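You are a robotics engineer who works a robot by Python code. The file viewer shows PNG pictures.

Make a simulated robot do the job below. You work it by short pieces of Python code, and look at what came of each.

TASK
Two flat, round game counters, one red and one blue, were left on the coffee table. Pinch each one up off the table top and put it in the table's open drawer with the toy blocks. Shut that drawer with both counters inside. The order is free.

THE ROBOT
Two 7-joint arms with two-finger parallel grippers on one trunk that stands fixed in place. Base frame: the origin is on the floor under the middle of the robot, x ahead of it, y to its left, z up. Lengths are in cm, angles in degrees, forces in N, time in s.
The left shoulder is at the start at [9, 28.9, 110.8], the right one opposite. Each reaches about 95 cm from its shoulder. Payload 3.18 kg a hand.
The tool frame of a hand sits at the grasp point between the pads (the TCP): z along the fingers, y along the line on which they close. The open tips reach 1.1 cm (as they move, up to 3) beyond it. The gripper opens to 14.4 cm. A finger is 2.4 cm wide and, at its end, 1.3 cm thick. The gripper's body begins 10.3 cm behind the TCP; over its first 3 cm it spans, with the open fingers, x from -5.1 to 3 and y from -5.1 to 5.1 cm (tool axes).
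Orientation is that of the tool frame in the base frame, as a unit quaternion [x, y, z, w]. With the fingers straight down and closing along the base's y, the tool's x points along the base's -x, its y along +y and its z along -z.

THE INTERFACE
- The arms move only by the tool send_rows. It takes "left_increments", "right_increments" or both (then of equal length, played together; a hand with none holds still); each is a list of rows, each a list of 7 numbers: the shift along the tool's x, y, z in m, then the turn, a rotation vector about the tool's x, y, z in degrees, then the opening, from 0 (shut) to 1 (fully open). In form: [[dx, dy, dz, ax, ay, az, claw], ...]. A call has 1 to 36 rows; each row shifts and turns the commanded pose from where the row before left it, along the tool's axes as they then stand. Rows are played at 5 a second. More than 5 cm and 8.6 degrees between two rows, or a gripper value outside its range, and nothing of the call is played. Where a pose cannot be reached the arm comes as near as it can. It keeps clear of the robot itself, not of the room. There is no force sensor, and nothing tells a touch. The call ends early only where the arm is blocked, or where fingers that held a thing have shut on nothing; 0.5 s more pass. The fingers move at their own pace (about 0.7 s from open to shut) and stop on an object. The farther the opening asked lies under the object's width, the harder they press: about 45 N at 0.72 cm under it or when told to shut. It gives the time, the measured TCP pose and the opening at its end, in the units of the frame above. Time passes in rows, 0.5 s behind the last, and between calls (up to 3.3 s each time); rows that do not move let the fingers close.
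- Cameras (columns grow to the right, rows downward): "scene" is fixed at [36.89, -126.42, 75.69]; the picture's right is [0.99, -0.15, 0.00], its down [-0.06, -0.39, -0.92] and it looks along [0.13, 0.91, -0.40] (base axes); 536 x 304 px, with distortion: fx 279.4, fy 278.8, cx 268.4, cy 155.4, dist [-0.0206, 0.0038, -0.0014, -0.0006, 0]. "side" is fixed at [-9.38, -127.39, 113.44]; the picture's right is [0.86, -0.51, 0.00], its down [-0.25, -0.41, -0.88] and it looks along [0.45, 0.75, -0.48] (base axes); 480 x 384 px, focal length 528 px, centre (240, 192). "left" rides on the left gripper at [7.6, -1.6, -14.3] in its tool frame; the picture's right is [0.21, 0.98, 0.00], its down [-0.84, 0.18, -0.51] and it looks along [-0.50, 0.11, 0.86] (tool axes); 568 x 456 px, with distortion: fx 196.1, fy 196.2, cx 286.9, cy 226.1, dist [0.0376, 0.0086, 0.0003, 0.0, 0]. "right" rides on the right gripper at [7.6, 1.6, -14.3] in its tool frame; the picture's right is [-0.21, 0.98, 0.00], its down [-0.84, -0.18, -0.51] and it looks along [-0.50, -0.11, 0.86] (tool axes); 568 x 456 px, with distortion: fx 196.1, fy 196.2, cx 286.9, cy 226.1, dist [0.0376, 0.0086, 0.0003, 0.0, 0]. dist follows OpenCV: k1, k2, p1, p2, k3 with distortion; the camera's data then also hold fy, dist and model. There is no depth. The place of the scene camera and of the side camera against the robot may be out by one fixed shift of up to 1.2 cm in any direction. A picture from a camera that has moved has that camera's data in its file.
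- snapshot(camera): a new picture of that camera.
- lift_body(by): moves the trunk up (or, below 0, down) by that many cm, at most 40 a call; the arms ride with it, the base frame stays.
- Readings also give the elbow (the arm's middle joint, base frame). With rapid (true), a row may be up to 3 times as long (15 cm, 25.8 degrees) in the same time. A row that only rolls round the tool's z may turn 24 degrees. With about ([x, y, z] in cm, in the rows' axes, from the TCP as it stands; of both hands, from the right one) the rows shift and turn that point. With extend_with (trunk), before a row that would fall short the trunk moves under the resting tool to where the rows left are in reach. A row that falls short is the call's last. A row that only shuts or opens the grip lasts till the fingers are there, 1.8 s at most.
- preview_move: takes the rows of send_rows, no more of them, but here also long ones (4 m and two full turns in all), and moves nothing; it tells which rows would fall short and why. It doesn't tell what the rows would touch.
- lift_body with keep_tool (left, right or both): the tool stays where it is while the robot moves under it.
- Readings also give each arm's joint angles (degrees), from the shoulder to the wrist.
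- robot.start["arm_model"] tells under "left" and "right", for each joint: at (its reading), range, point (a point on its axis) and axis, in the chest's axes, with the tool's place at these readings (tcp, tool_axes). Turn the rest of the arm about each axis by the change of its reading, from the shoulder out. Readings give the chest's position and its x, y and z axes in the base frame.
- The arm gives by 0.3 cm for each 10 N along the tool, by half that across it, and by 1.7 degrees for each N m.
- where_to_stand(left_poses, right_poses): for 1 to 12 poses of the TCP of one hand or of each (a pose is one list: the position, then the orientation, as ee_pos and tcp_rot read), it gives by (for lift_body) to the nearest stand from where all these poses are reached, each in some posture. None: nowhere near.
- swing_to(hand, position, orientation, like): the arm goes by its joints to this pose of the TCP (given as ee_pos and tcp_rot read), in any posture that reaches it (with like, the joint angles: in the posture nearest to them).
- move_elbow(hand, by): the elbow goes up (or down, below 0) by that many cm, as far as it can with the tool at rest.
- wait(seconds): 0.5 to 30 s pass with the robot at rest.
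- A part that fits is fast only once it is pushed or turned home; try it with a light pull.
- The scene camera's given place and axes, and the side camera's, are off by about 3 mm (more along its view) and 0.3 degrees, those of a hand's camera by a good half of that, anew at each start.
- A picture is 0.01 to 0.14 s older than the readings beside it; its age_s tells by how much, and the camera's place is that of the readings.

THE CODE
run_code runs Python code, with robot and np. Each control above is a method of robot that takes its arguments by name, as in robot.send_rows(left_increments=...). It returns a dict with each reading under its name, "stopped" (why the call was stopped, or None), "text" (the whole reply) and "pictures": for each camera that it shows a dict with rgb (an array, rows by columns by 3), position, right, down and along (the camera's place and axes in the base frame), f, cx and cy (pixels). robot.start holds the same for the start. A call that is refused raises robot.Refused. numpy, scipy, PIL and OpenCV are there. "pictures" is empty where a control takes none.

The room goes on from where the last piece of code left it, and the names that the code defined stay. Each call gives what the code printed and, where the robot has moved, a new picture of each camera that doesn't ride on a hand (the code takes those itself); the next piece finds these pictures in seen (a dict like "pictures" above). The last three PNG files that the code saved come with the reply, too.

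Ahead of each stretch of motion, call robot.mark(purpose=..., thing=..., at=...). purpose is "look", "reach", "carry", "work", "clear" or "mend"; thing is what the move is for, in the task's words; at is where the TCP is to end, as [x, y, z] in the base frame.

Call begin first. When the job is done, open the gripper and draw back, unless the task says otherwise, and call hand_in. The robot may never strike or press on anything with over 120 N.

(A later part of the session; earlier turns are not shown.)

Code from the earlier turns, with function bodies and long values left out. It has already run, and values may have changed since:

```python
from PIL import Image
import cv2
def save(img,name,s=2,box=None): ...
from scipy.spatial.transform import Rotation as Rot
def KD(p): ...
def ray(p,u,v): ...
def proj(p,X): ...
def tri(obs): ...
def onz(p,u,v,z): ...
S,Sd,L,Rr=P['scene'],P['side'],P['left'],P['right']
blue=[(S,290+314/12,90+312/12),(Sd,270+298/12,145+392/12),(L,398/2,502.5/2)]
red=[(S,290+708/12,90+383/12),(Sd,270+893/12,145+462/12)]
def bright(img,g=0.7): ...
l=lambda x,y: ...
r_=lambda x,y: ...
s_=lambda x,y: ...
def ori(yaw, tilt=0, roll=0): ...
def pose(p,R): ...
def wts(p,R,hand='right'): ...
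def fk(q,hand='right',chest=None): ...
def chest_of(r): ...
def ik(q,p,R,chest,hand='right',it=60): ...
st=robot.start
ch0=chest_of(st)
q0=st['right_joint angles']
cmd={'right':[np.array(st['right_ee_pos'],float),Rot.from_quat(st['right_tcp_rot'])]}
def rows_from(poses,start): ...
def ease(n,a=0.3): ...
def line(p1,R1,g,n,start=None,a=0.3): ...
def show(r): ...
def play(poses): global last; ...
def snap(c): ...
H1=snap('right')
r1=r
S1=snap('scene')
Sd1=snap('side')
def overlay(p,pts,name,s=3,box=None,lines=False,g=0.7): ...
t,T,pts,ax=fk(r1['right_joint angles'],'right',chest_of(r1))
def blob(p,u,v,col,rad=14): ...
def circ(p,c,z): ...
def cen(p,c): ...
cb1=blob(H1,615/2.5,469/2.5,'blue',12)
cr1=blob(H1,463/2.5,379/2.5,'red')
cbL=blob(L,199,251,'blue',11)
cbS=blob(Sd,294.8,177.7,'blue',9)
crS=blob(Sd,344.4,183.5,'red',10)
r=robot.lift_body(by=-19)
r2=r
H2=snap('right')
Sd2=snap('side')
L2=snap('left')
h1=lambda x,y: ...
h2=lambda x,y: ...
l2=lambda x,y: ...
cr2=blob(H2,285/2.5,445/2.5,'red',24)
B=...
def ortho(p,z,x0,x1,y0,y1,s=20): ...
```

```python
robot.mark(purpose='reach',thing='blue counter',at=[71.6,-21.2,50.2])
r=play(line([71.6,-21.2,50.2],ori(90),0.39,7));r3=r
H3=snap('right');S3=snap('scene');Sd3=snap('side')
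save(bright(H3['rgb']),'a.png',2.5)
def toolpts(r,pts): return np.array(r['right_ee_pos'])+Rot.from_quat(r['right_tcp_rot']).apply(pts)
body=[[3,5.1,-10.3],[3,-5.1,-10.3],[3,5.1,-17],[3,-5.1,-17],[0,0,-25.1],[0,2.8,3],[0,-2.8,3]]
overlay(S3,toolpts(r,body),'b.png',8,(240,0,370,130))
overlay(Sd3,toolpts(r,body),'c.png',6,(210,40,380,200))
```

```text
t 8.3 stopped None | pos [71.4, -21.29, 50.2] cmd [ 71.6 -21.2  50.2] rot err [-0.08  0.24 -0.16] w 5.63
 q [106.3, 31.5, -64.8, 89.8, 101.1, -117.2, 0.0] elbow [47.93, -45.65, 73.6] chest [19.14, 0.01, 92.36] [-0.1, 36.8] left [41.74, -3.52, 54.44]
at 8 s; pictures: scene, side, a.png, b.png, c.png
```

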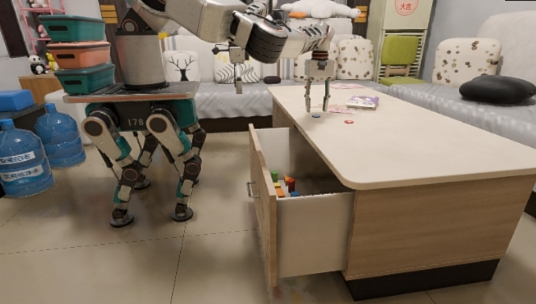

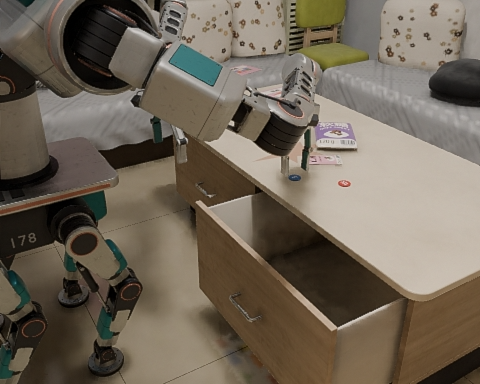

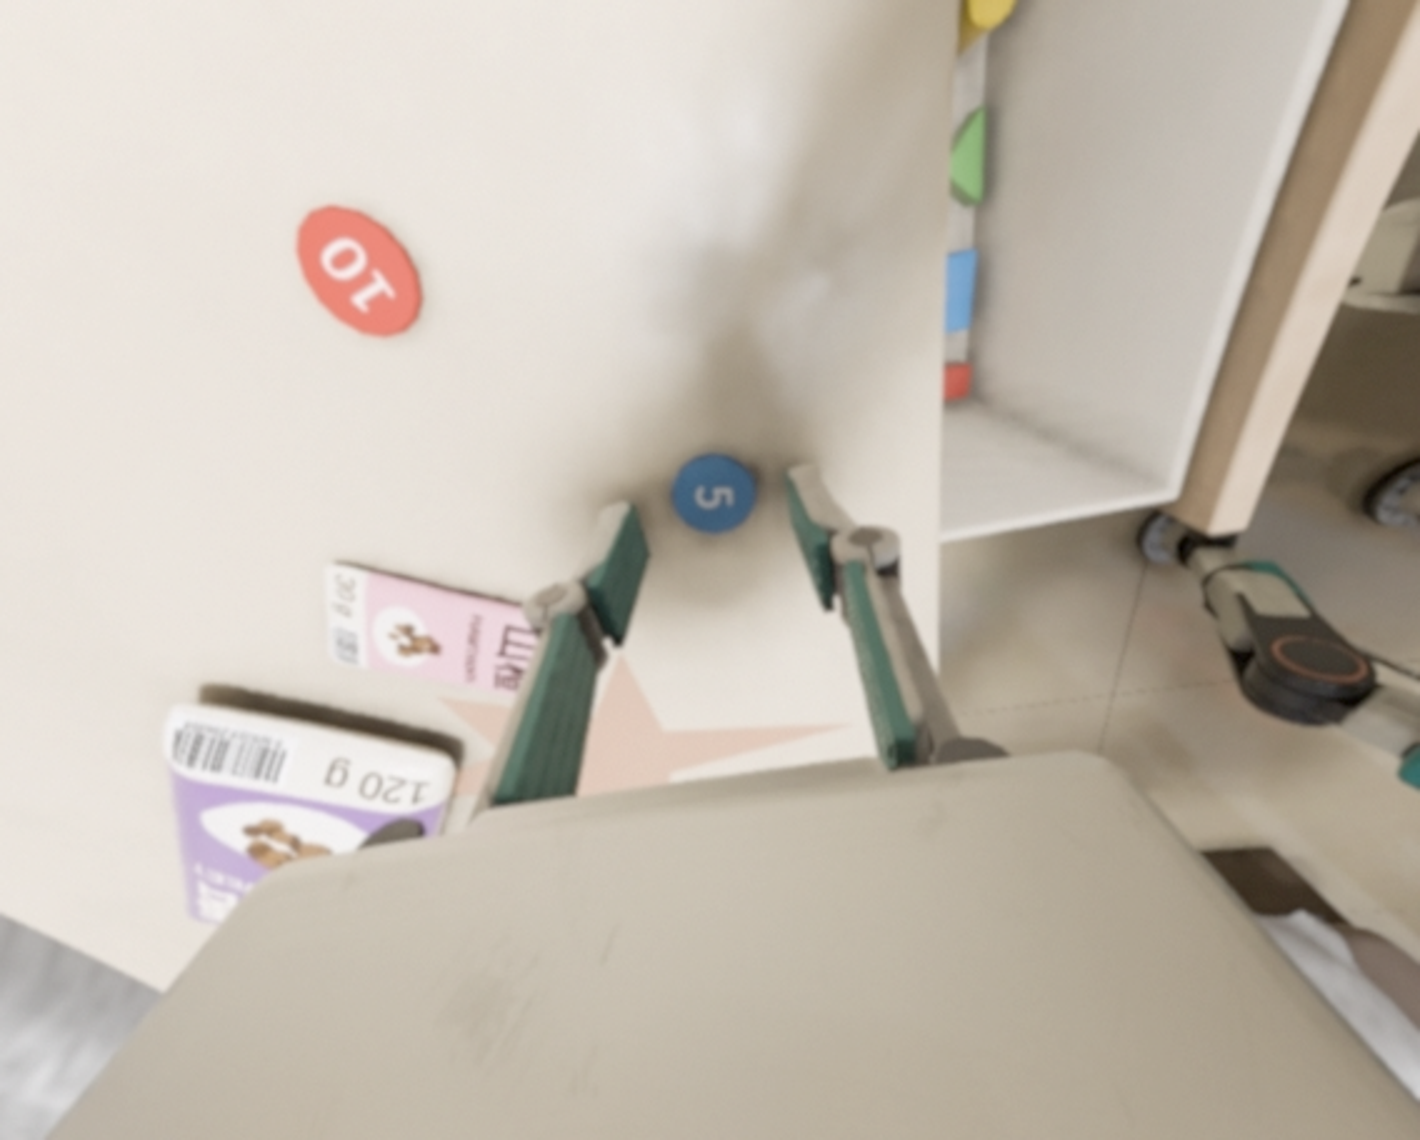

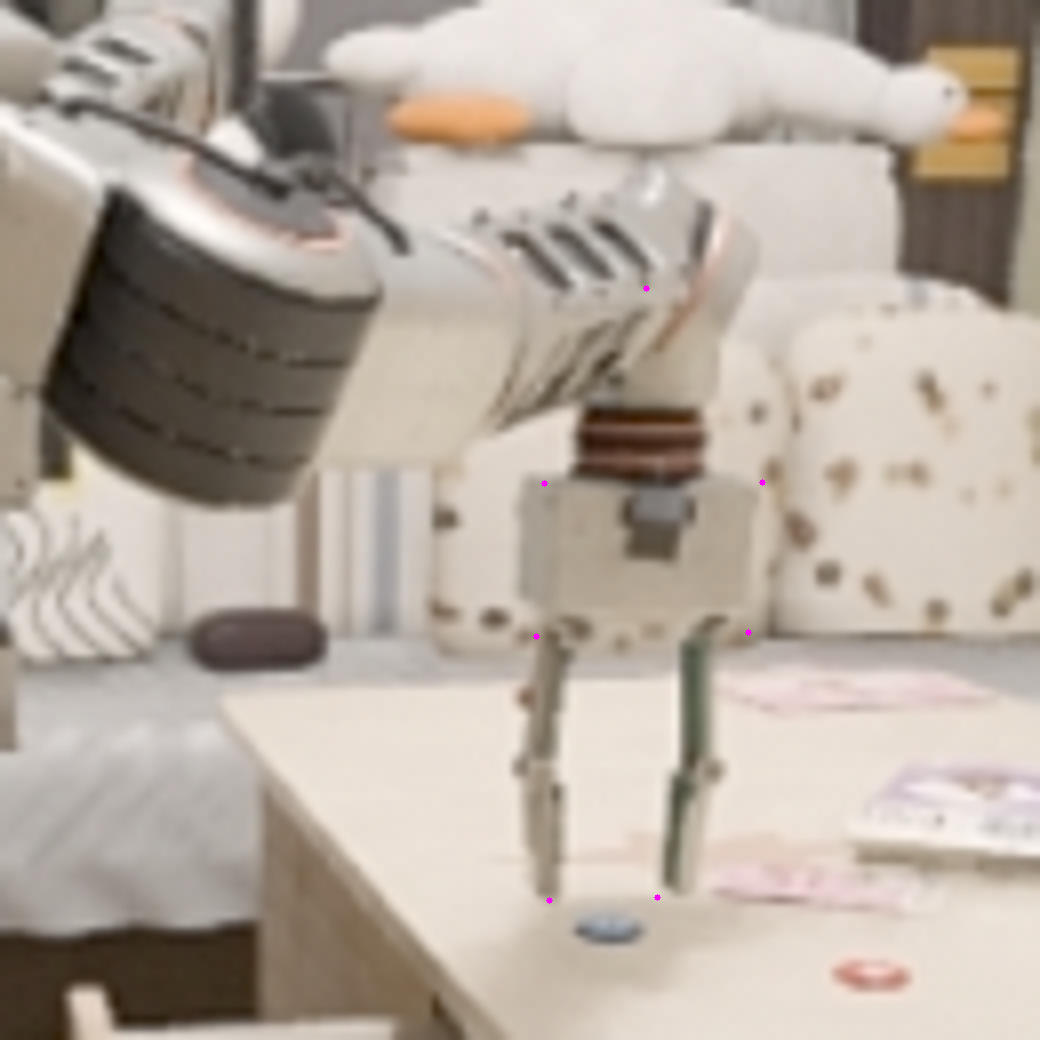

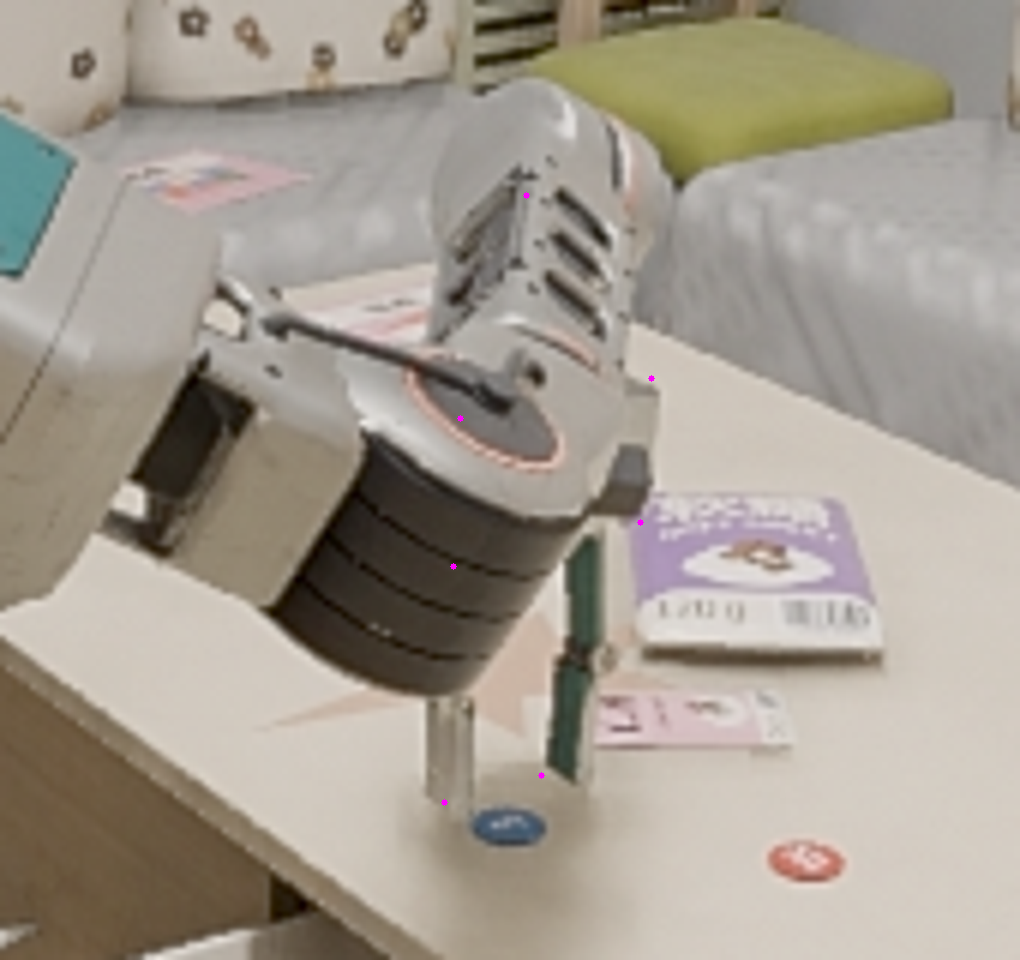

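```python
cr3=blob(H3,360/2.5,271/2.5,'red',34);cb3=blob(H3,714/2.5,493/2.5,'blue',22)
print('red',tri([cen(H1,cr1),cen(H2,cr2),cen(H3,cr3)]),tri([cen(H2,cr2),cen(H3,cr3)]))
print('blue',tri([cen(H1,cb1),cen(H3,cb3)]),tri([cen(L,cbL),cen(H3,cb3)]))
for z in (45.1,45.3,45.5,45.7):
    print(z,circ(H1,cr1,z),circ(H2,cr2,z),circ(H3,cr3,z),'|',circ(H1,cb1,z),circ(H3,cb3,z))
def intool(p,r):
    R=Rot.from_quat(r['right_tcp_rot']).inv();q=dict(p)
    q['position']=R.apply(p['position']-np.array(r['right_ee_pos']))
    for k in ('right','down','along'):q[k]=R.apply(p[k])
    return q
for p,r in ((Rr,st),(H1,r1),(H2,r2),(H3,r3)):
    q=intool(p,r);print(q['position'].round(2),q['along'].round(4))
rs=robot.snapshot(camera='right');print(rs['text'],rs.keys(),rs['pictures']['right']['position'],H3['position'])
Ht=intool(Rr,st)
tips=[(200+422/8,165+288/8),(200+479/8,165+455/8),(200+911/8,165+183/8),(200+936/8,165+362/8)]
for z in (2.6,2.8,3.0):print(z,[onz(Ht,*t,z) for t in tips])
print('open',[onz(Ht,*r_(*t)[1:],1.1) for t in [(113,348),(163,445),(955,175),(953,300)]])
h3=lambda x,y:(H3,x/2.5,y/2.5)
print('panel',tri([h3(1246,526),h2(982,591),l2(577,458)]),tri([h3(1208,533),h2(959,595),l2(574,480)]))
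print('inner wall',tri([h3(1167,490),h2(936,563)]))
print('floor corner',tri([h3(975,398),h2(853,457)]))
print('star',tri([h1(697,598),h2(697,741),h3(857,723)]),tri([h3(437,697),h2(365,722),h1(483,579)]))
save(bright(S3['rgb']),'a.png',24,(298,100,338,125))
save(bright(Sd3['rgb']),'b.png',24,(276,160,316,188))
save(H3['rgb'],'c.png',14,(110,75,180,140))
```

```text
red (array([ 81.28, -31.02,  45.38]), [0.01, 0.01, 0.01]) (array([ 81.29, -31.02,  45.37]), [0.01, 0.01])
blue (array([ 71.79, -20.99,  44.85]), [0.01, 0.01]) (array([ 71.63, -21.33,  45.41]), [0.14, 0.14])
45.1 (array([ 81.41, -31.01]), 3.61) (array([ 81.54, -30.99]), 3.6) (array([ 81.44, -31.04]), 3.58) | (array([ 71.72, -21.06]), 3.55) (array([ 71.76, -21.1 ]), 3.56)
45.3 (array([ 81.31, -31.03]), 3.59) (array([ 81.36, -31.02]), 3.57) (array([ 81.32, -31.02]), 3.54) | (array([ 71.66, -21.12]), 3.54) (array([ 71.74, -21.18]), 3.52)
45.5 (array([ 81.21, -31.04]), 3.58) (array([ 81.18, -31.04]), 3.54) (array([ 81.2, -31. ]), 3.5) | (array([ 71.6 , -21.18]), 3.52) (array([ 71.72, -21.26]), 3.49)
45.7 (array([ 81.11, -31.05]), 3.56) (array([ 81.  , -31.07]), 3.51) (array([ 81.08, -30.97]), 3.47) | (array([ 71.55, -21.24]), 3.5) (array([ 71.7 , -21.34]), 3.45)
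[  7.45   1.79 -14.29] [-0.494  -0.1075  0.8628]
[  7.57   1.61 -14.41] [-0.4958 -0.1059  0.8619]
[  7.68   1.62 -14.25] [-0.4969 -0.1072  0.8612]
[  7.58   1.42 -14.15] [-0.4983 -0.106   0.8606]
taken dict_keys(['stopped', 'text', 'taken', 'pictures']) [ 70.02 -28.85  64.37] [ 70.02 -28.85  64.37]
2.6 [array([ 1.08, -2.85,  2.6 ]), array([-1.2 , -2.82,  2.6 ]), array([1.15, 2.87, 2.6 ]), array([-1.11,  2.85,  2.6 ])]
2.8 [array([ 1. , -2.9,  2.8]), array([-1.3 , -2.87,  2.8 ]), array([1.08, 2.89, 2.8 ]), array([-1.21,  2.87,  2.8 ])]
3.0 [array([ 0.93, -2.96,  3.  ]), array([-1.4 , -2.93,  3.  ]), array([1. , 2.9, 3. ]), array([-1.31,  2.88,  3.  ])]
open [array([ 0.85, -7.3 ,  1.1 ]), array([-1.28, -7.26,  1.1 ]), array([0.97, 7.28, 1.1 ]), array([-1.29,  7.26,  1.1 ])]
panel (array([ 45.2 , -11.29,  40.21]), [0.11, 0.18, 0.21]) (array([ 46.74, -11.28,  40.16]), [0.21, 0.21, 0.34])
inner wall (array([ 47.58, -12.8 ,  37.98]), [0.19, 0.19])
floor corner (array([ 48.31, -13.68,  16.24]), [0.04, 0.04])
star (array([67.12, -6.19, 45.42]), [0.44, 0.21, 0.27]) (array([ 88.58, -12.92,  45.11]), [0.08, 0.08, 0.13])
at 8 s; pictures: a.png, b.png, c.png
```

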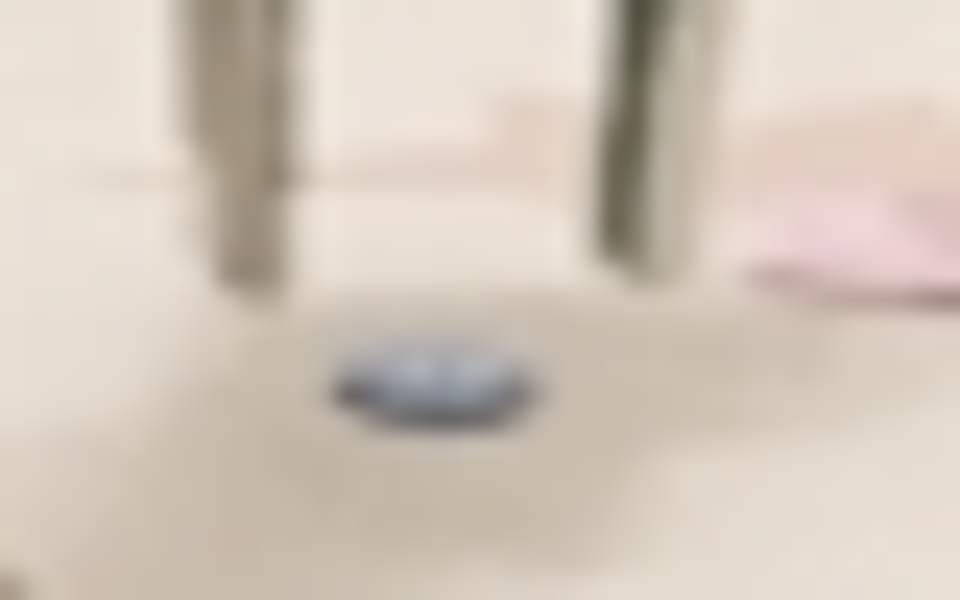

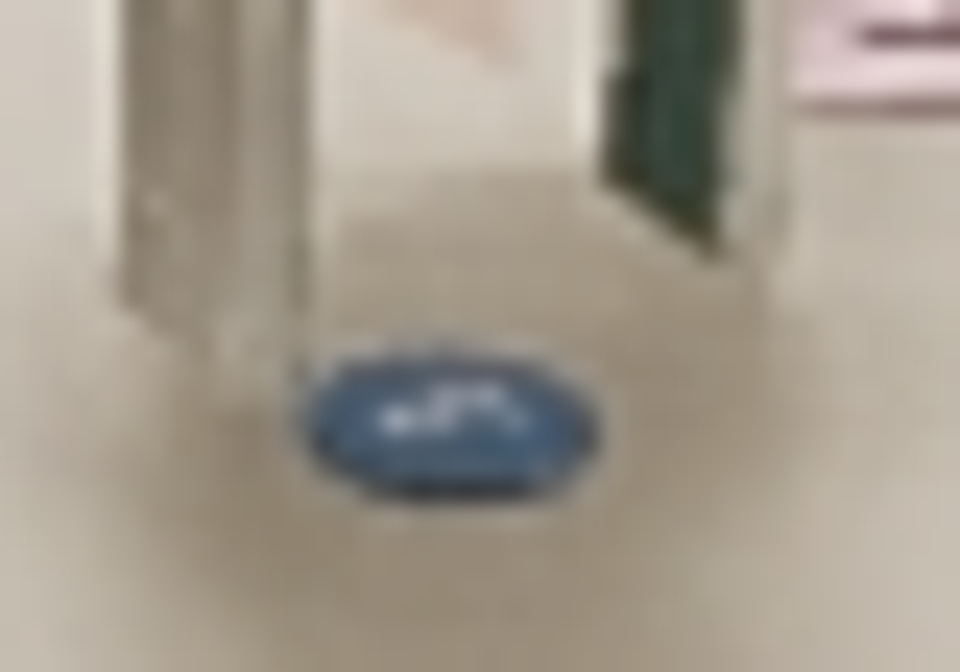

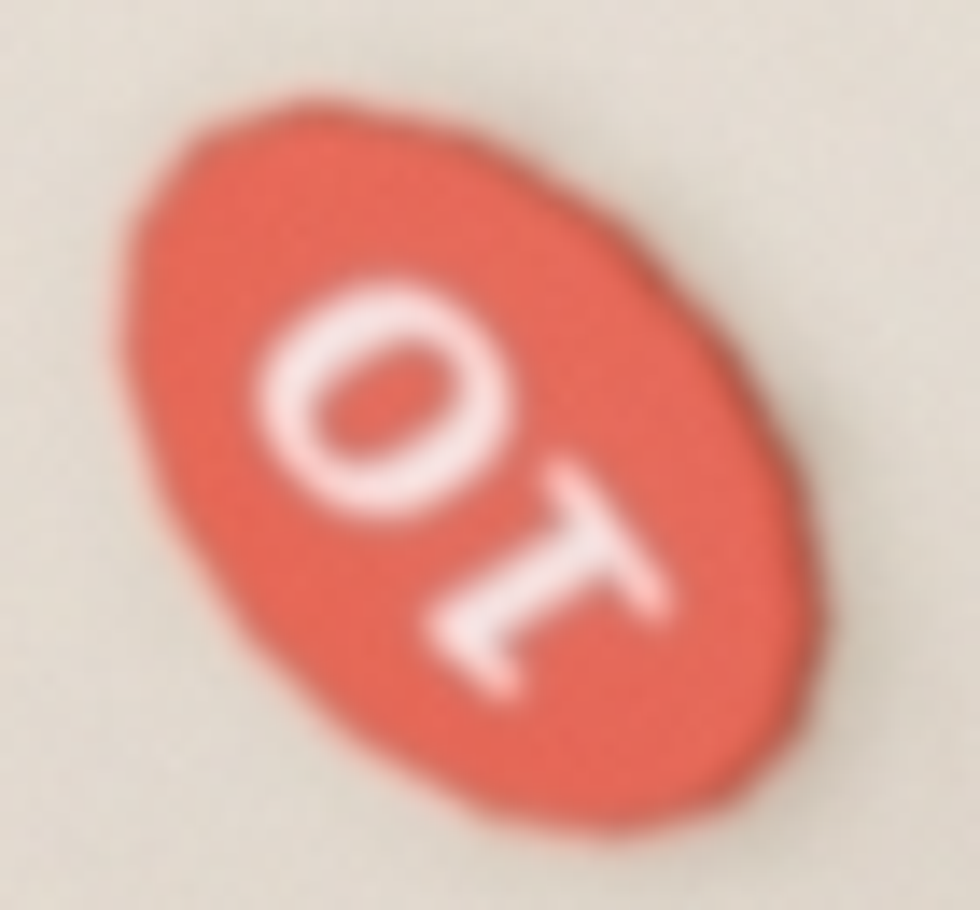

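```python
Cs=[intool(p,r) for p,r in ((Rr,st),(H1,r1),(H2,r2),(H3,r3))]
cpos=np.mean([c['position'] for c in Cs],0)
cR=Rot.concatenate([Rot.from_matrix(np.c_[c['right'],c['down'],c['along']]) for c in Cs]).mean()
def tcp_cam(p):
    R=Rot.from_matrix(np.c_[p['right'],p['down'],p['along']])*cR.inv()
    return (p['position']-R.apply(cpos)).round(2),(R*cmd['right'][1].inv()).as_rotvec(degrees=True).round(2)
print([tcp_cam(p) for p in (H1,H2,H3)])
robot.mark(purpose='reach',thing='blue counter',at=[71.7,-21.25,47.9])
r=play(line([71.72,-21.25,47.87],ori(90),0.36,5));r4=r
H4=snap('right');S4=snap('scene');Sd4=snap('side');print(tcp_cam(H4))
cr4=blob(H4,*proj(H4,[81.28,-31.02,45.38])[0],'red',38);cb4=blob(H4,*proj(H4,[71.73,-21.2,45.38])[0],'blue',23)
print(circ(H4,cr4,45.38),circ(H4,cb4,45.38),tri([cen(H2,cr2),cen(H4,cr4)]))
save(bright(S4['rgb']),'a.png',24,(298,100,338,125))
save(bright(Sd4['rgb']),'b.png',24,(276,160,316,188))
save(bright(H4['rgb']),'c.png',8,(220,160,360,270))
```

```text
[(array([ 61.  , -26.42,  73.99]), array([-0.19,  0.21, -0.15])), (array([ 61.05, -26.42,  55.1 ]), array([ 0.21,  0.15, -0.13])), (array([ 71.58, -21.27,  50.09]), array([ 0.05,  0.27, -0.14]))]
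t 9.6 stopped None | pos [71.81, -21.36, 48.14] cmd [ 71.72 -21.25  47.87] rot err [-0.08  0.08 -0.16] w 5.14
 q [104.3, 30.5, -64.5, 87.6, 97.6, -114.6, -2.8] elbow [47.72, -44.9, 72.83] chest [18.95, 0.04, 92.36] [-0.1, 36.8] left [41.67, -3.57, 54.53]
(array([ 71.76, -21.19,  48.22]), array([ 0.03,  0.12, -0.04]))
(array([ 81.31, -30.99]), 3.56) (array([ 71.67, -21.11]), 3.62) (array([ 81.41, -31.01,  45.25]), [0.0, 0.0])
at 10 s; pictures: scene, side, a.png, b.png, c.png
```

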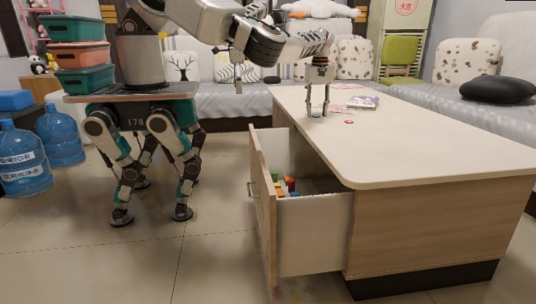

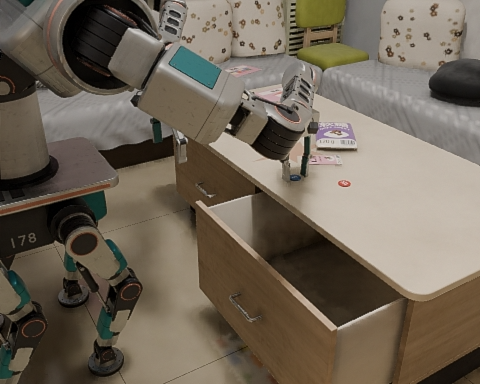

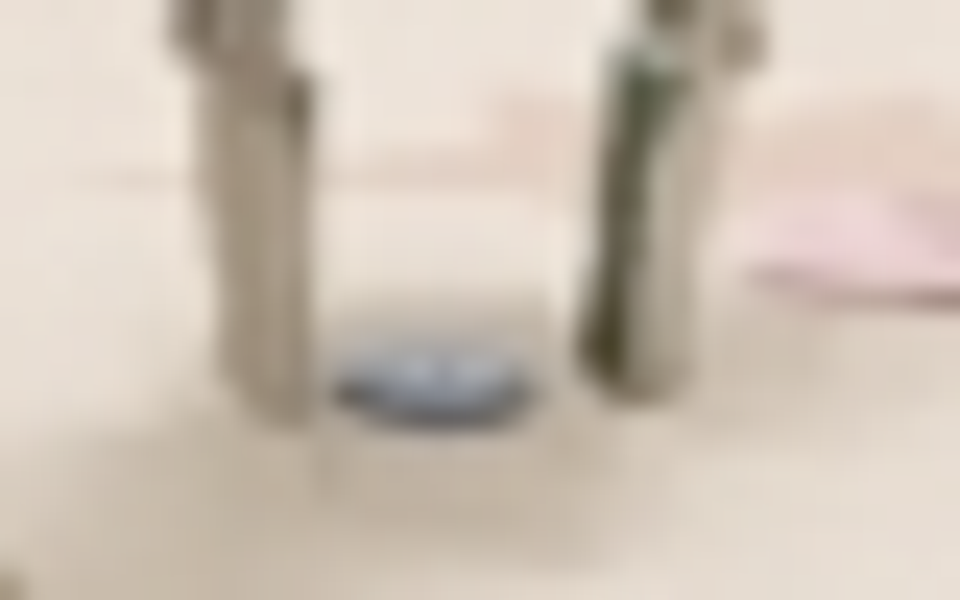

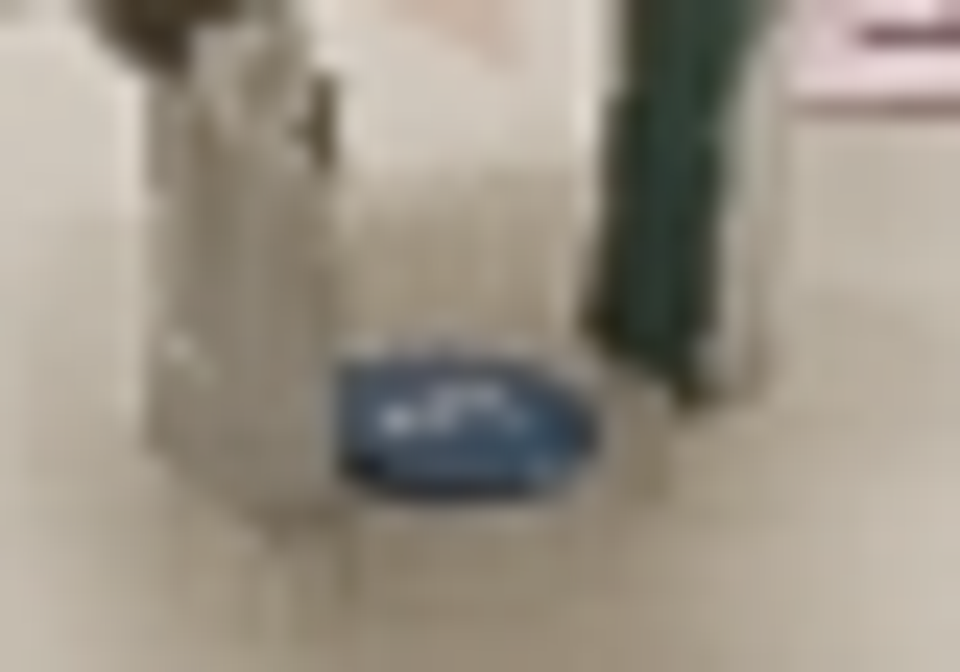

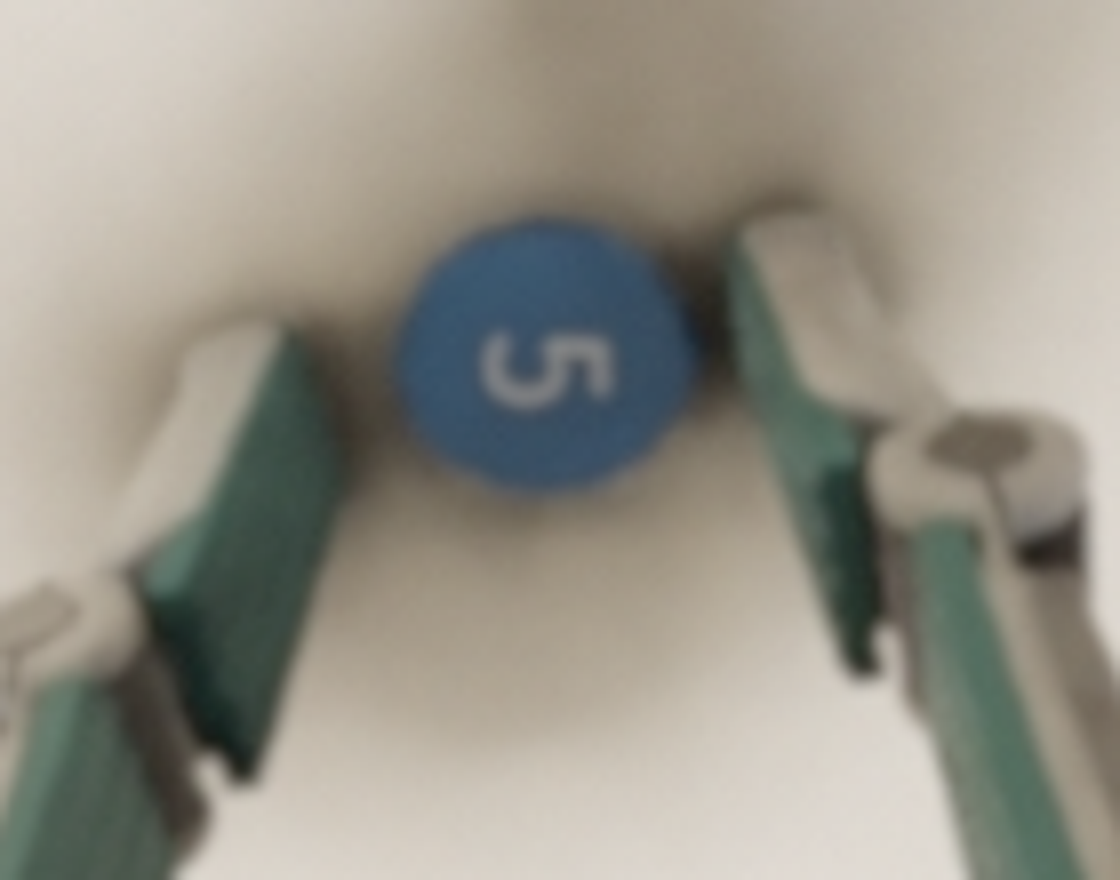

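```python
robot.mark(purpose='reach',thing='blue counter',at=[71.7,-21.25,48.0])
pg=np.array([71.68,-21.25,47.96])
r=play([(pg,ori(90),0.29),(pg,ori(90),0.21),(pg,ori(90),0.21)]);print(r['text'])
H5=snap('right');print(tcp_cam(H5))
save(bright(H5['rgb']),'c.png',8,(220,160,360,270))
ch=chest_of(r)
def slotpath(y,xc=68.6,zc=15.5,sx=55.0,sz=41.3):
    th=np.degrees(np.arctan2(xc-sx,sz-zc));D=np.hypot(xc-sx,sz-zc);return th,D
print(slotpath(0))
q=np.array(r['right_joint angles'])
th,D=slotpath(0)
way=[([71.7,-21.25,53],0),([65,-25,54],0),([58,-29,52],0)]
for d in np.linspace(-4,D,10):
    t=th*np.clip((d+4)/(D+4-4),0,1);u=np.array([np.sin(np.radians(t)),0,-np.cos(np.radians(t))])
    way.append((np.array([55,-32,41.3])+u*(d-3),t))
for p,t in way:
    q,e=ik(q,p,ori(90,t),ch);tt,T,pts,ax=fk(q,'right',ch)
    print(np.round(p,1),round(t),q.round(0),'elb',pts[3].round(0),'wr',pts[5].round(1),'fore',ax[4].round(2),'j6',ax[5].round(2))
```

```text
t 10.8 stopped None | pos [71.67, -21.02, 48.2] cmd [ 71.68 -21.25  47.96] rot err [ 0.    0.   -0.16] w 3.56
 q [104.3, 30.5, -64.5, 87.8, 97.5, -114.6, -2.6] elbow [47.72, -44.9, 72.83] chest [18.97, 0.04, 92.33] [-0.1, 36.8] left [41.66, -3.57, 54.51]
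clock: 10.8
left_ee_pos: [41.66, -3.57, 54.51]
left_tcp_rot: [-0.003, 1.0, 0.002, 0.0]
left_grip_width: 14.41
left_joint angles: [139.7, -1.5, -109.0, 120.1, 105.8, -88.0, 149.0]
left_elbow: [57.01, 24.84, 89.53]
right_ee_pos: [71.67, -21.02, 48.2]
right_tcp_rot: [-0.706, 0.708, 0.0, 0.0]
right_grip_width: 3.56
right_joint angles: [104.3, 30.5, -64.5, 87.8, 97.5, -114.6, -2.6]
right_elbow: [47.72, -44.9, 72.83]
right joints allow a turn about the tool's z of: [170.0, -170.0]
trunk travel left (down, up): [-0.1, 36.8]
chest position: [18.97, 0.04, 92.33]
chest axes: [[0.6426, -0.0001, -0.7662], [0.0, 1.0, -0.0001], [0.7662, 0.0001, 0.6426]]
(array([ 71.74, -21.13,  48.23]), array([ 0.08,  0.01, -0.03]))
(np.float64(27.795139624835333), np.float64(29.165047574108286))
[ 71.7 -21.2  53. ] 0 [ 109.   32.  -65.   91.  105. -120.    2.] elb [ 49. -46.  75.] wr [ 71.7 -21.3  78.1] fore [0.62 0.78 0.13] j6 [ 0.87  0.04 -0.5 ]
[ 65 -25  54] 0 [ 106.   43.  -65.  108.  108. -120.    9.] elb [ 45. -52.  76.] wr [ 65.  -25.   79.1] fore [0.53 0.84 0.13] j6 [ 0.86  0.13 -0.5 ]
[ 58 -29  52] 0 [  98.   54.  -63.  121.  104. -115.    8.] elb [ 39. -57.  76.] wr [ 58.  -29.   77.1] fore [0.5  0.86 0.07] j6 [ 0.86  0.12 -0.5 ]
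[ 55.  -32.   48.3] 0 [  89.   60.  -62.  123.   96. -108.    2.] elb [ 35. -59.  76.] wr [ 55.  -32.   73.4] fore [ 0.54  0.84 -0.02] j6 [ 0.87  0.03 -0.5 ]
[ 54.8 -32.   44.6] 4 [  83.   59.  -61.  122.   84. -101.   -1.] elb [ 33. -59.  74.] wr [ 53.3 -32.   69.7] fore [ 0.54  0.84 -0.08] j6 [ 0.89 -0.02 -0.45]
[ 55.  -32.   40.9] 7 [ 78.  58. -61. 120.  73. -93.  -4.] elb [ 32. -58.  72.] wr [ 52.  -32.   65.8] fore [ 0.54  0.83 -0.14] j6 [ 0.92 -0.07 -0.39]
[ 55.7 -32.   37.3] 11 [ 74.  56. -62. 116.  63. -86.  -7.] elb [ 31. -57.  71.] wr [ 51.2 -32.   62. ] fore [ 0.55  0.81 -0.2 ] j6 [ 0.94 -0.11 -0.33]
[ 56.9 -32.   33.8] 14 [ 71.  54. -62. 111.  54. -79. -10.] elb [ 30. -56.  69.] wr [ 50.8 -32.   58.1] fore [ 0.57  0.78 -0.26] j6 [ 0.95 -0.14 -0.28]
[ 58.4 -32.   30.4] 18 [ 70.  50. -63. 105.  46. -72. -12.] elb [ 30. -55.  67.] wr [ 50.9 -32.   54.3] fore [ 0.58  0.74 -0.32] j6 [ 0.96 -0.18 -0.22]
[ 60.4 -32.   27.2] 21 [ 69.  47. -63.  97.  38. -64. -14.] elb [ 30. -53.  66.] wr [ 51.4 -32.   50.6] fore [ 0.6   0.7  -0.38] j6 [ 0.96 -0.21 -0.16]
[ 62.8 -32.   24.2] 25 [ 69.  43. -63.  89.  31. -57. -16.] elb [ 31. -51.  64.] wr [ 52.4 -32.   47. ] fore [ 0.62  0.64 -0.44] j6 [ 0.97 -0.23 -0.11]
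[ 65.5 -32.   21.4] 28 [ 69.  38. -63.  79.  25. -49. -17.] elb [ 32. -49.  63.] wr [ 53.8 -32.   43.6] fore [ 0.64  0.58 -0.5 ] j6 [ 0.96 -0.26 -0.06]
[ 67.2 -32.   18.2] 28 [ 72.  33. -65.  68.  24. -42. -21.] elb [ 33. -46.  62.] wr [ 55.5 -32.   40.4] fore [ 0.65  0.5  -0.57] j6 [ 0.95 -0.31 -0.07]
at 11 s; pictures: scene, side, c.png
```

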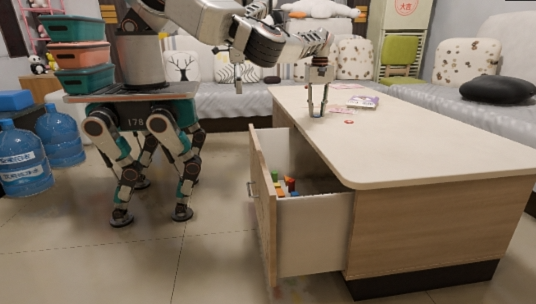

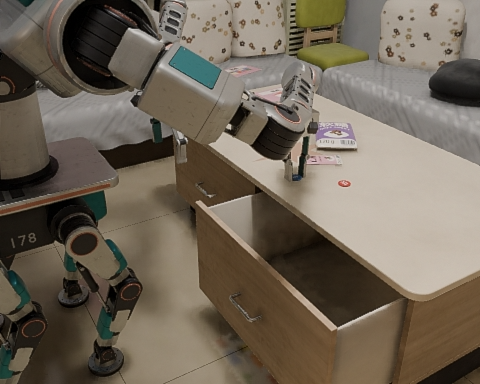

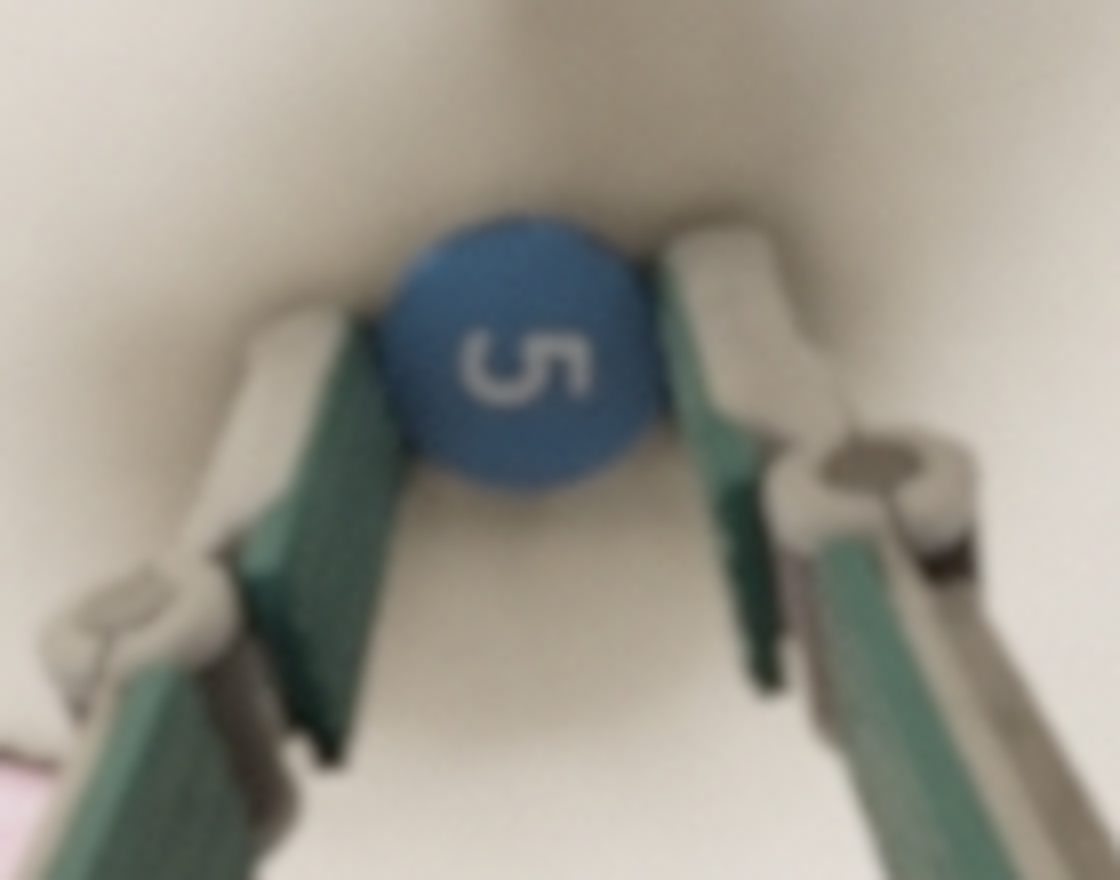

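```python
r5=r
# does the robot's IK behave like min-norm?
q=np.array(r2['right_joint angles'])
for s in np.linspace(0,1,10): q,e=ik(q,np.array([61,-26.5,55])*(1-s)+s*np.array([71.6,-21.2,50.2]),ori(90),ch)
print(q.round(1),r3['right_joint angles'])
q=np.array(q0)
for s in np.linspace(0,1,30): q,e=ik(q,np.array(st['right_ee_pos'])*(1-s)+s*np.array([61,-26.5,74]),ori(90*s),ch0)
print(q.round(1),r1['right_joint angles'])
def swivel(q,p,R,ch,dz):
    q=np.array(q,float);z0=fk(q,'right',ch)[2][3][2]
    for _ in range(400):
        t,T,pts,ax=fk(q,'right',ch)
        if (pts[3][2]-z0-dz)*np.sign(dz)>=0:break
        J=np.array([np.r_[np.cross(ax[i],t-pts[i])/20,ax[i]] for i in range(7)]).T
        n=np.linalg.svd(J)[2][-1]
        if (fk(q+n,'right',ch)[2][3][2]-pts[3][2])*dz<0:n=-n
        q,e=ik(q+n,p,R,ch)
    return q
def segd(a,b,c):
    a,b=a[[0,2]],b[[0,2]];s=np.clip((c-a)@(b-a)/((b-a)@(b-a)),0,1);return round(float(np.linalg.norm(a+s*(b-a)-c)),1)
corn=[np.array(c) for c in ([45.1,40.3],[46.7,40.3],[47.8,38.3],[62,45.3],[62,43.4])]
for dz in (8,14,20,24,27):
    q=np.array(r5['right_joint angles']);q,e=ik(q,pg,ori(90),ch);q=swivel(q,pg,ori(90),ch,dz);print('dz',dz,q.round(0),fk(q,'right',ch)[2][3].round(0))
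    pp,tp=pg,0
    for i,(p,t) in enumerate(way):
        for s in (.33,.67,1): q,e=ik(q,pp+(np.array(p)-pp)*s,ori(90,tp+(t-tp)*s),ch)
        pp,tp=np.array(p),t;tt,T,pts,ax=fk(q,'right',ch)
        if i in (0,2,3,7,11,12):print('  ',np.round(p,1),round(t),q.round(0),'e%.3f'%e,'elb',pts[3].round(0),'fore',ax[4].round(2),'j6',ax[5].round(2),[segd(pts[4],pts[5],c) for c in corn])
```

```text
[ 105.8   31.2  -64.    89.4  100.5 -117.5   -0.4] [106.3, 31.5, -64.8, 89.8, 101.1, -117.2, 0.0]
[  56.1   28.   -39.1   91.5  105.6 -143.7    4.2] [58.0, 29.7, -42.8, 91.3, 105.6, -139.9, 3.5]
dz 8 [122.  34. -91.  87. 103. -94.  -7.] [ 51. -46.  81.]
   [ 71.7 -21.2  53. ] 0 [127.  35. -91.  91. 109. -98.  -3.] e0.000 elb [ 51. -47.  83.] fore [ 0.54  0.83 -0.14] j6 [ 0.86 -0.05 -0.5 ] [43.4, 42.9, 44.6, 34.2, 36.0]
   [ 58 -29  52] 0 [123.  57. -94. 121. 102. -95.   4.] e0.000 elb [ 42. -58.  84.] fore [ 0.41  0.89 -0.18] j6 [ 0.86  0.06 -0.5 ] [39.0, 38.5, 40.1, 32.0, 33.9]
   [ 55.  -32.   48.3] 0 [117.  62. -95. 123.  94. -90.   0.] e0.000 elb [ 38. -60.  83.] fore [ 0.43  0.87 -0.25] j6 [ 0.87  0.01 -0.5 ] [34.5, 34.1, 35.8, 29.0, 30.8]
   [ 56.9 -32.   33.8] 14 [ 99.  56. -98. 111.  53. -67.   3.] e0.000 elb [ 37. -57.  76.] fore [ 0.35  0.81 -0.47] j6 [ 0.96  0.04 -0.28] [18.7, 18.3, 20.1, 17.0, 18.5]
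   [ 65.5 -32.   21.4] 28 [ 89.  41. -95.  79.  24. -44.   6.] e0.000 elb [ 38. -50.  68.] fore [ 0.42  0.62 -0.67] j6 [ 0.99  0.09 -0.04] [9.1, 7.8, 8.0, 8.4, 8.2]
   [ 67.2 -32.   18.2] 28 [ 88.  35. -96.  68.  23. -38.   4.] e0.000 elb [ 39. -47.  66.] fore [ 0.44  0.53 -0.72] j6 [ 1.    0.06 -0.04] [8.9, 7.5, 7.6, 8.1, 7.2]
dz 14 [ 135.   32. -111.   88.  108.  -78.  -10.] [ 53. -45.  87.]
   [ 71.7 -21.2  53. ] 0 [ 140.   33. -110.   91.  113.  -83.   -8.] e0.000 elb [ 52. -46.  90.] fore [ 0.5   0.8  -0.35] j6 [ 0.86 -0.13 -0.5 ] [46.2, 45.3, 46.4, 34.2, 36.0]
   [ 58 -29  52] 0 [ 142.   54. -116.  121.  101.  -81.    2.] e0.000 elb [ 44. -57.  90.] fore [ 0.34  0.86 -0.37] j6 [ 0.87  0.02 -0.5 ] [39.0, 38.5, 40.1, 32.0, 33.9]
   [ 55.  -32.   48.3] 0 [ 137.   60. -118.  123.   93.  -77.   -0.] e0.000 elb [ 41. -59.  88.] fore [ 0.34  0.84 -0.42] j6 [ 0.87 -0.   -0.5 ] [34.5, 34.1, 35.8, 29.0, 30.8]
   [ 56.9 -32.   33.8] 14 [ 116.   53. -119.  111.   51.  -60.   11.] e0.000 elb [ 41. -56.  80.] fore [ 0.22  0.78 -0.59] j6 [ 0.95  0.17 -0.28] [18.7, 18.3, 20.1, 17.0, 18.5]
   [ 65.5 -32.   21.4] 28 [  99.   39. -113.   79.   22.  -42.   20.] e0.000 elb [ 42. -49.  70.] fore [ 0.29  0.59 -0.76] j6 [ 0.95  0.3  -0.06] [9.3, 7.8, 8.0, 8.4, 8.2]
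   [ 67.2 -32.   18.2] 28 [  97.   33. -113.   68.   20.  -36.   19.] e0.000 elb [ 43. -46.  68.] fore [ 0.33  0.5  -0.8 ] j6 [ 0.96  0.28 -0.06] [9.7, 8.2, 7.9, 7.9, 7.2]
dz 20 [ 147.   26. -130.   88.  116.  -62.  -16.] [ 54. -42.  93.]
   [ 71.7 -21.2  53. ] 0 [ 152.   27. -129.   91.  120.  -67.  -15.] e0.000 elb [ 53. -43.  96.] fore [ 0.46  0.7  -0.55] j6 [ 0.83 -0.23 -0.5 ] [46.2, 45.3, 46.4, 34.2, 36.0]
   [ 58 -29  52] 0 [ 160.   45. -140.  121.  101.  -62.   -2.] e0.000 elb [ 47. -53.  98.] fore [ 0.25  0.75 -0.61] j6 [ 0.87 -0.03 -0.5 ] [39.0, 38.5, 40.1, 32.0, 33.9]
   [ 55.  -32.   48.3] 0 [ 156.   50. -143.  123.   91.  -59.   -1.] e0.000 elb [ 45. -56.  95.] fore [ 0.22  0.74 -0.63] j6 [ 0.87 -0.01 -0.5 ] [34.5, 34.1, 35.8, 29.0, 30.8]
   [ 56.9 -32.   33.8] 14 [ 129.   47. -137.  111.   47.  -52.   22.] e0.000 elb [ 46. -54.  83.] fore [ 0.08  0.7  -0.71] j6 [ 0.9   0.32 -0.29] [18.7, 18.3, 20.1, 17.0, 18.5]
   [ 65.5 -32.   21.4] 28 [ 107.   35. -127.   79.   19.  -41.   33.] e0.000 elb [ 45. -48.  72.] fore [ 0.19  0.53 -0.82] j6 [ 0.88  0.47 -0.1 ] [9.3, 7.8, 8.0, 8.4, 8.2]
   [ 67.2 -32.   18.2] 28 [ 104.   30. -127.   68.   18.  -34.   32.] e0.000 elb [ 46. -45.  70.] fore [ 0.24  0.45 -0.86] j6 [ 0.88  0.46 -0.1 ] [10.0, 8.5, 8.0, 7.6, 7.1]
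dz 24 [ 154.   18. -144.   88.  125.  -50.  -24.] [ 55. -39.  97.]
   [ 71.7 -21.2  53. ] 0 [ 160.   20. -143.   91.  129.  -54.  -23.] e0.000 elb [ 54. -40. 100.] fore [ 0.45  0.57 -0.69] j6 [ 0.79 -0.34 -0.5 ] [46.2, 45.3, 46.4, 34.2, 36.0]
   [ 58 -29  52] 0 [ 165.   40. -147.  121.  101.  -54.   -4.] e0.000 elb [ 48. -51. 100.] fore [ 0.22  0.69 -0.69] j6 [ 0.86 -0.05 -0.5 ] [39.0, 38.5, 40.1, 32.0, 33.9]
   [ 55.  -32.   48.3] 0 [ 159.   48. -147.  123.   91.  -55.   -1.] e0.000 elb [ 46. -55.  97.] fore [ 0.2   0.71 -0.68] j6 [ 0.87 -0.01 -0.5 ] [34.5, 34.1, 35.8, 29.0, 30.8]
   [ 56.9 -32.   33.8] 14 [ 130.   45. -140.  111.   46.  -51.   24.] e0.000 elb [ 46. -53.  84.] fore [ 0.06  0.68 -0.73] j6 [ 0.89  0.35 -0.29] [18.7, 18.3, 20.1, 17.0, 18.5]
   [ 65.5 -32.   21.4] 28 [ 108.   35. -129.   79.   19.  -41.   35.] e0.000 elb [ 46. -47.  73.] fore [ 0.18  0.52 -0.83] j6 [ 0.86  0.49 -0.11] [9.3, 7.8, 8.0, 8.4, 8.2]
   [ 67.2 -32.   18.2] 28 [ 105.   30. -129.   68.   18.  -34.   34.] e0.000 elb [ 46. -45.  70.] fore [ 0.22  0.44 -0.87] j6 [ 0.87  0.48 -0.11] [10.1, 8.5, 8.0, 7.5, 7.1]
dz 27 [ 155.   16. -147.   88.  128.  -47.  -26.] [ 55. -37.  98.]
   [ 71.7 -21.2  53. ] 0 [ 161.   18. -146.   91.  132.  -52.  -26.] e0.000 elb [ 54. -38. 101.] fore [ 0.44  0.54 -0.72] j6 [ 0.78 -0.38 -0.5 ] [46.2, 45.3, 46.4, 34.2, 36.0]
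   [ 58 -29  52] 0 [ 165.   40. -147.  121.  101.  -54.   -4.] e0.000 elb [ 48. -51. 100.] fore [ 0.22  0.69 -0.69] j6 [ 0.86 -0.05 -0.5 ] [39.0, 38.5, 40.1, 32.0, 33.9]
   [ 55.  -32.   48.3] 0 [ 159.   48. -147.  123.   91.  -55.   -1.] e0.000 elb [ 46. -55.  97.] fore [ 0.2   0.71 -0.68] j6 [ 0.87 -0.01 -0.5 ] [34.5, 34.1, 35.8, 29.0, 30.8]
   [ 56.9 -32.   33.8] 14 [ 130.   45. -140.  111.   46.  -51.   24.] e0.000 elb [ 46. -53.  84.] fore [ 0.06  0.68 -0.73] j6 [ 0.89  0.35 -0.29] [18.7, 18.3, 20.1, 17.0, 18.5]
   [ 65.5 -32.   21.4] 28 [ 108.   35. -129.   79.   19.  -41.   35.] e0.000 elb [ 46. -47.  73.] fore [ 0.18  0.52 -0.83] j6 [ 0.86  0.49 -0.11] [9.3, 7.8, 8.0, 8.4, 8.2]
   [ 67.2 -32.   18.2] 28 [ 105.   30. -129.   68.   18.  -34.   34.] e0.000 elb [ 46. -45.  70.] fore [ 0.22  0.44 -0.87] j6 [ 0.87  0.48 -0.11] [10.1, 8.5, 8.0, 7.5, 7.1]
at 11 s; pictures: none, as the robot has not moved
```

```python
from scipy.interpolate import BSpline
def spline(ctrl,n,a=0.25,wt=0.25):
    # ctrl rows: x,y,z,tilt ; clamped B-spline, eased along its length
    c=np.array(ctrl,float);k=min(2,len(c)-1)
    kn=np.r_[np.zeros(k),np.linspace(0,1,len(c)-k+1),np.ones(k)]
    X=BSpline(kn,c,k)(np.linspace(0,1,1000))
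    w=np.ones(c.shape[1]);w[3:]=wt
    s=np.r_[0,np.cumsum(np.linalg.norm(np.diff(X,axis=0)*w,axis=1))];s/=s[-1]
    return np.array([np.interp(ease(n,a),s,X[:,j]) for j in range(c.shape[1])]).T
def toposes(X,g): return [(x[:3],ori(90,x[3]),g) for x in X]
X=spline([[*pg,0],[71.68,-21.25,54],[61,-29.5,55],[56,-32.5,51,0]] if False else [[*pg,0],[71.68,-21.25,54,0],[61,-29.5,54.5,0],[56,-32.5,51,0]],13,a=0.35)
print(X.round(1))
robot.mark(purpose='carry',thing='blue counter',at=[56,-32.5,51])
r=play(toposes(X,0.21));r6=r
H6=snap('right');print(tcp_cam(H6))
save(bright(H6['rgb']),'a.png',2.5)
```

```text
[[ 71.7 -21.3  48.4   0. ]
 [ 71.6 -21.3  49.4   0. ]
 [ 71.2 -21.6  50.9   0. ]
 [ 70.2 -22.4  52.7   0. ]
 [ 68.4 -23.8  53.9   0. ]
 [ 66.3 -25.4  54.3   0. ]
 [ 64.2 -27.   54.2   0. ]
 [ 62.1 -28.5  53.8   0. ]
 [ 60.  -30.   53.2   0. ]
 [ 58.3 -31.1  52.4   0. ]
 [ 57.1 -31.9  51.7   0. ]
 [ 56.3 -32.3  51.2   0. ]
 [ 56.  -32.5  51.    0. ]]
t 13.8 stopped None | pos [55.96, -32.43, 50.95] cmd [ 56.  -32.5  51. ] rot err [ 0.    0.16 -0.08] w 3.56
 q [94.7, 60.7, -62.7, 123.5, 101.0, -109.6, 3.0] elbow [35.83, -58.95, 77.31] chest [19.08, -0.02, 92.27] [-0.1, 36.8] left [41.7, -3.57, 54.5]
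(array([ 56.07, -32.39,  50.94]), array([0.14, 0.14, 0.04]))
at 14 s; pictures: scene, side, a.png
```

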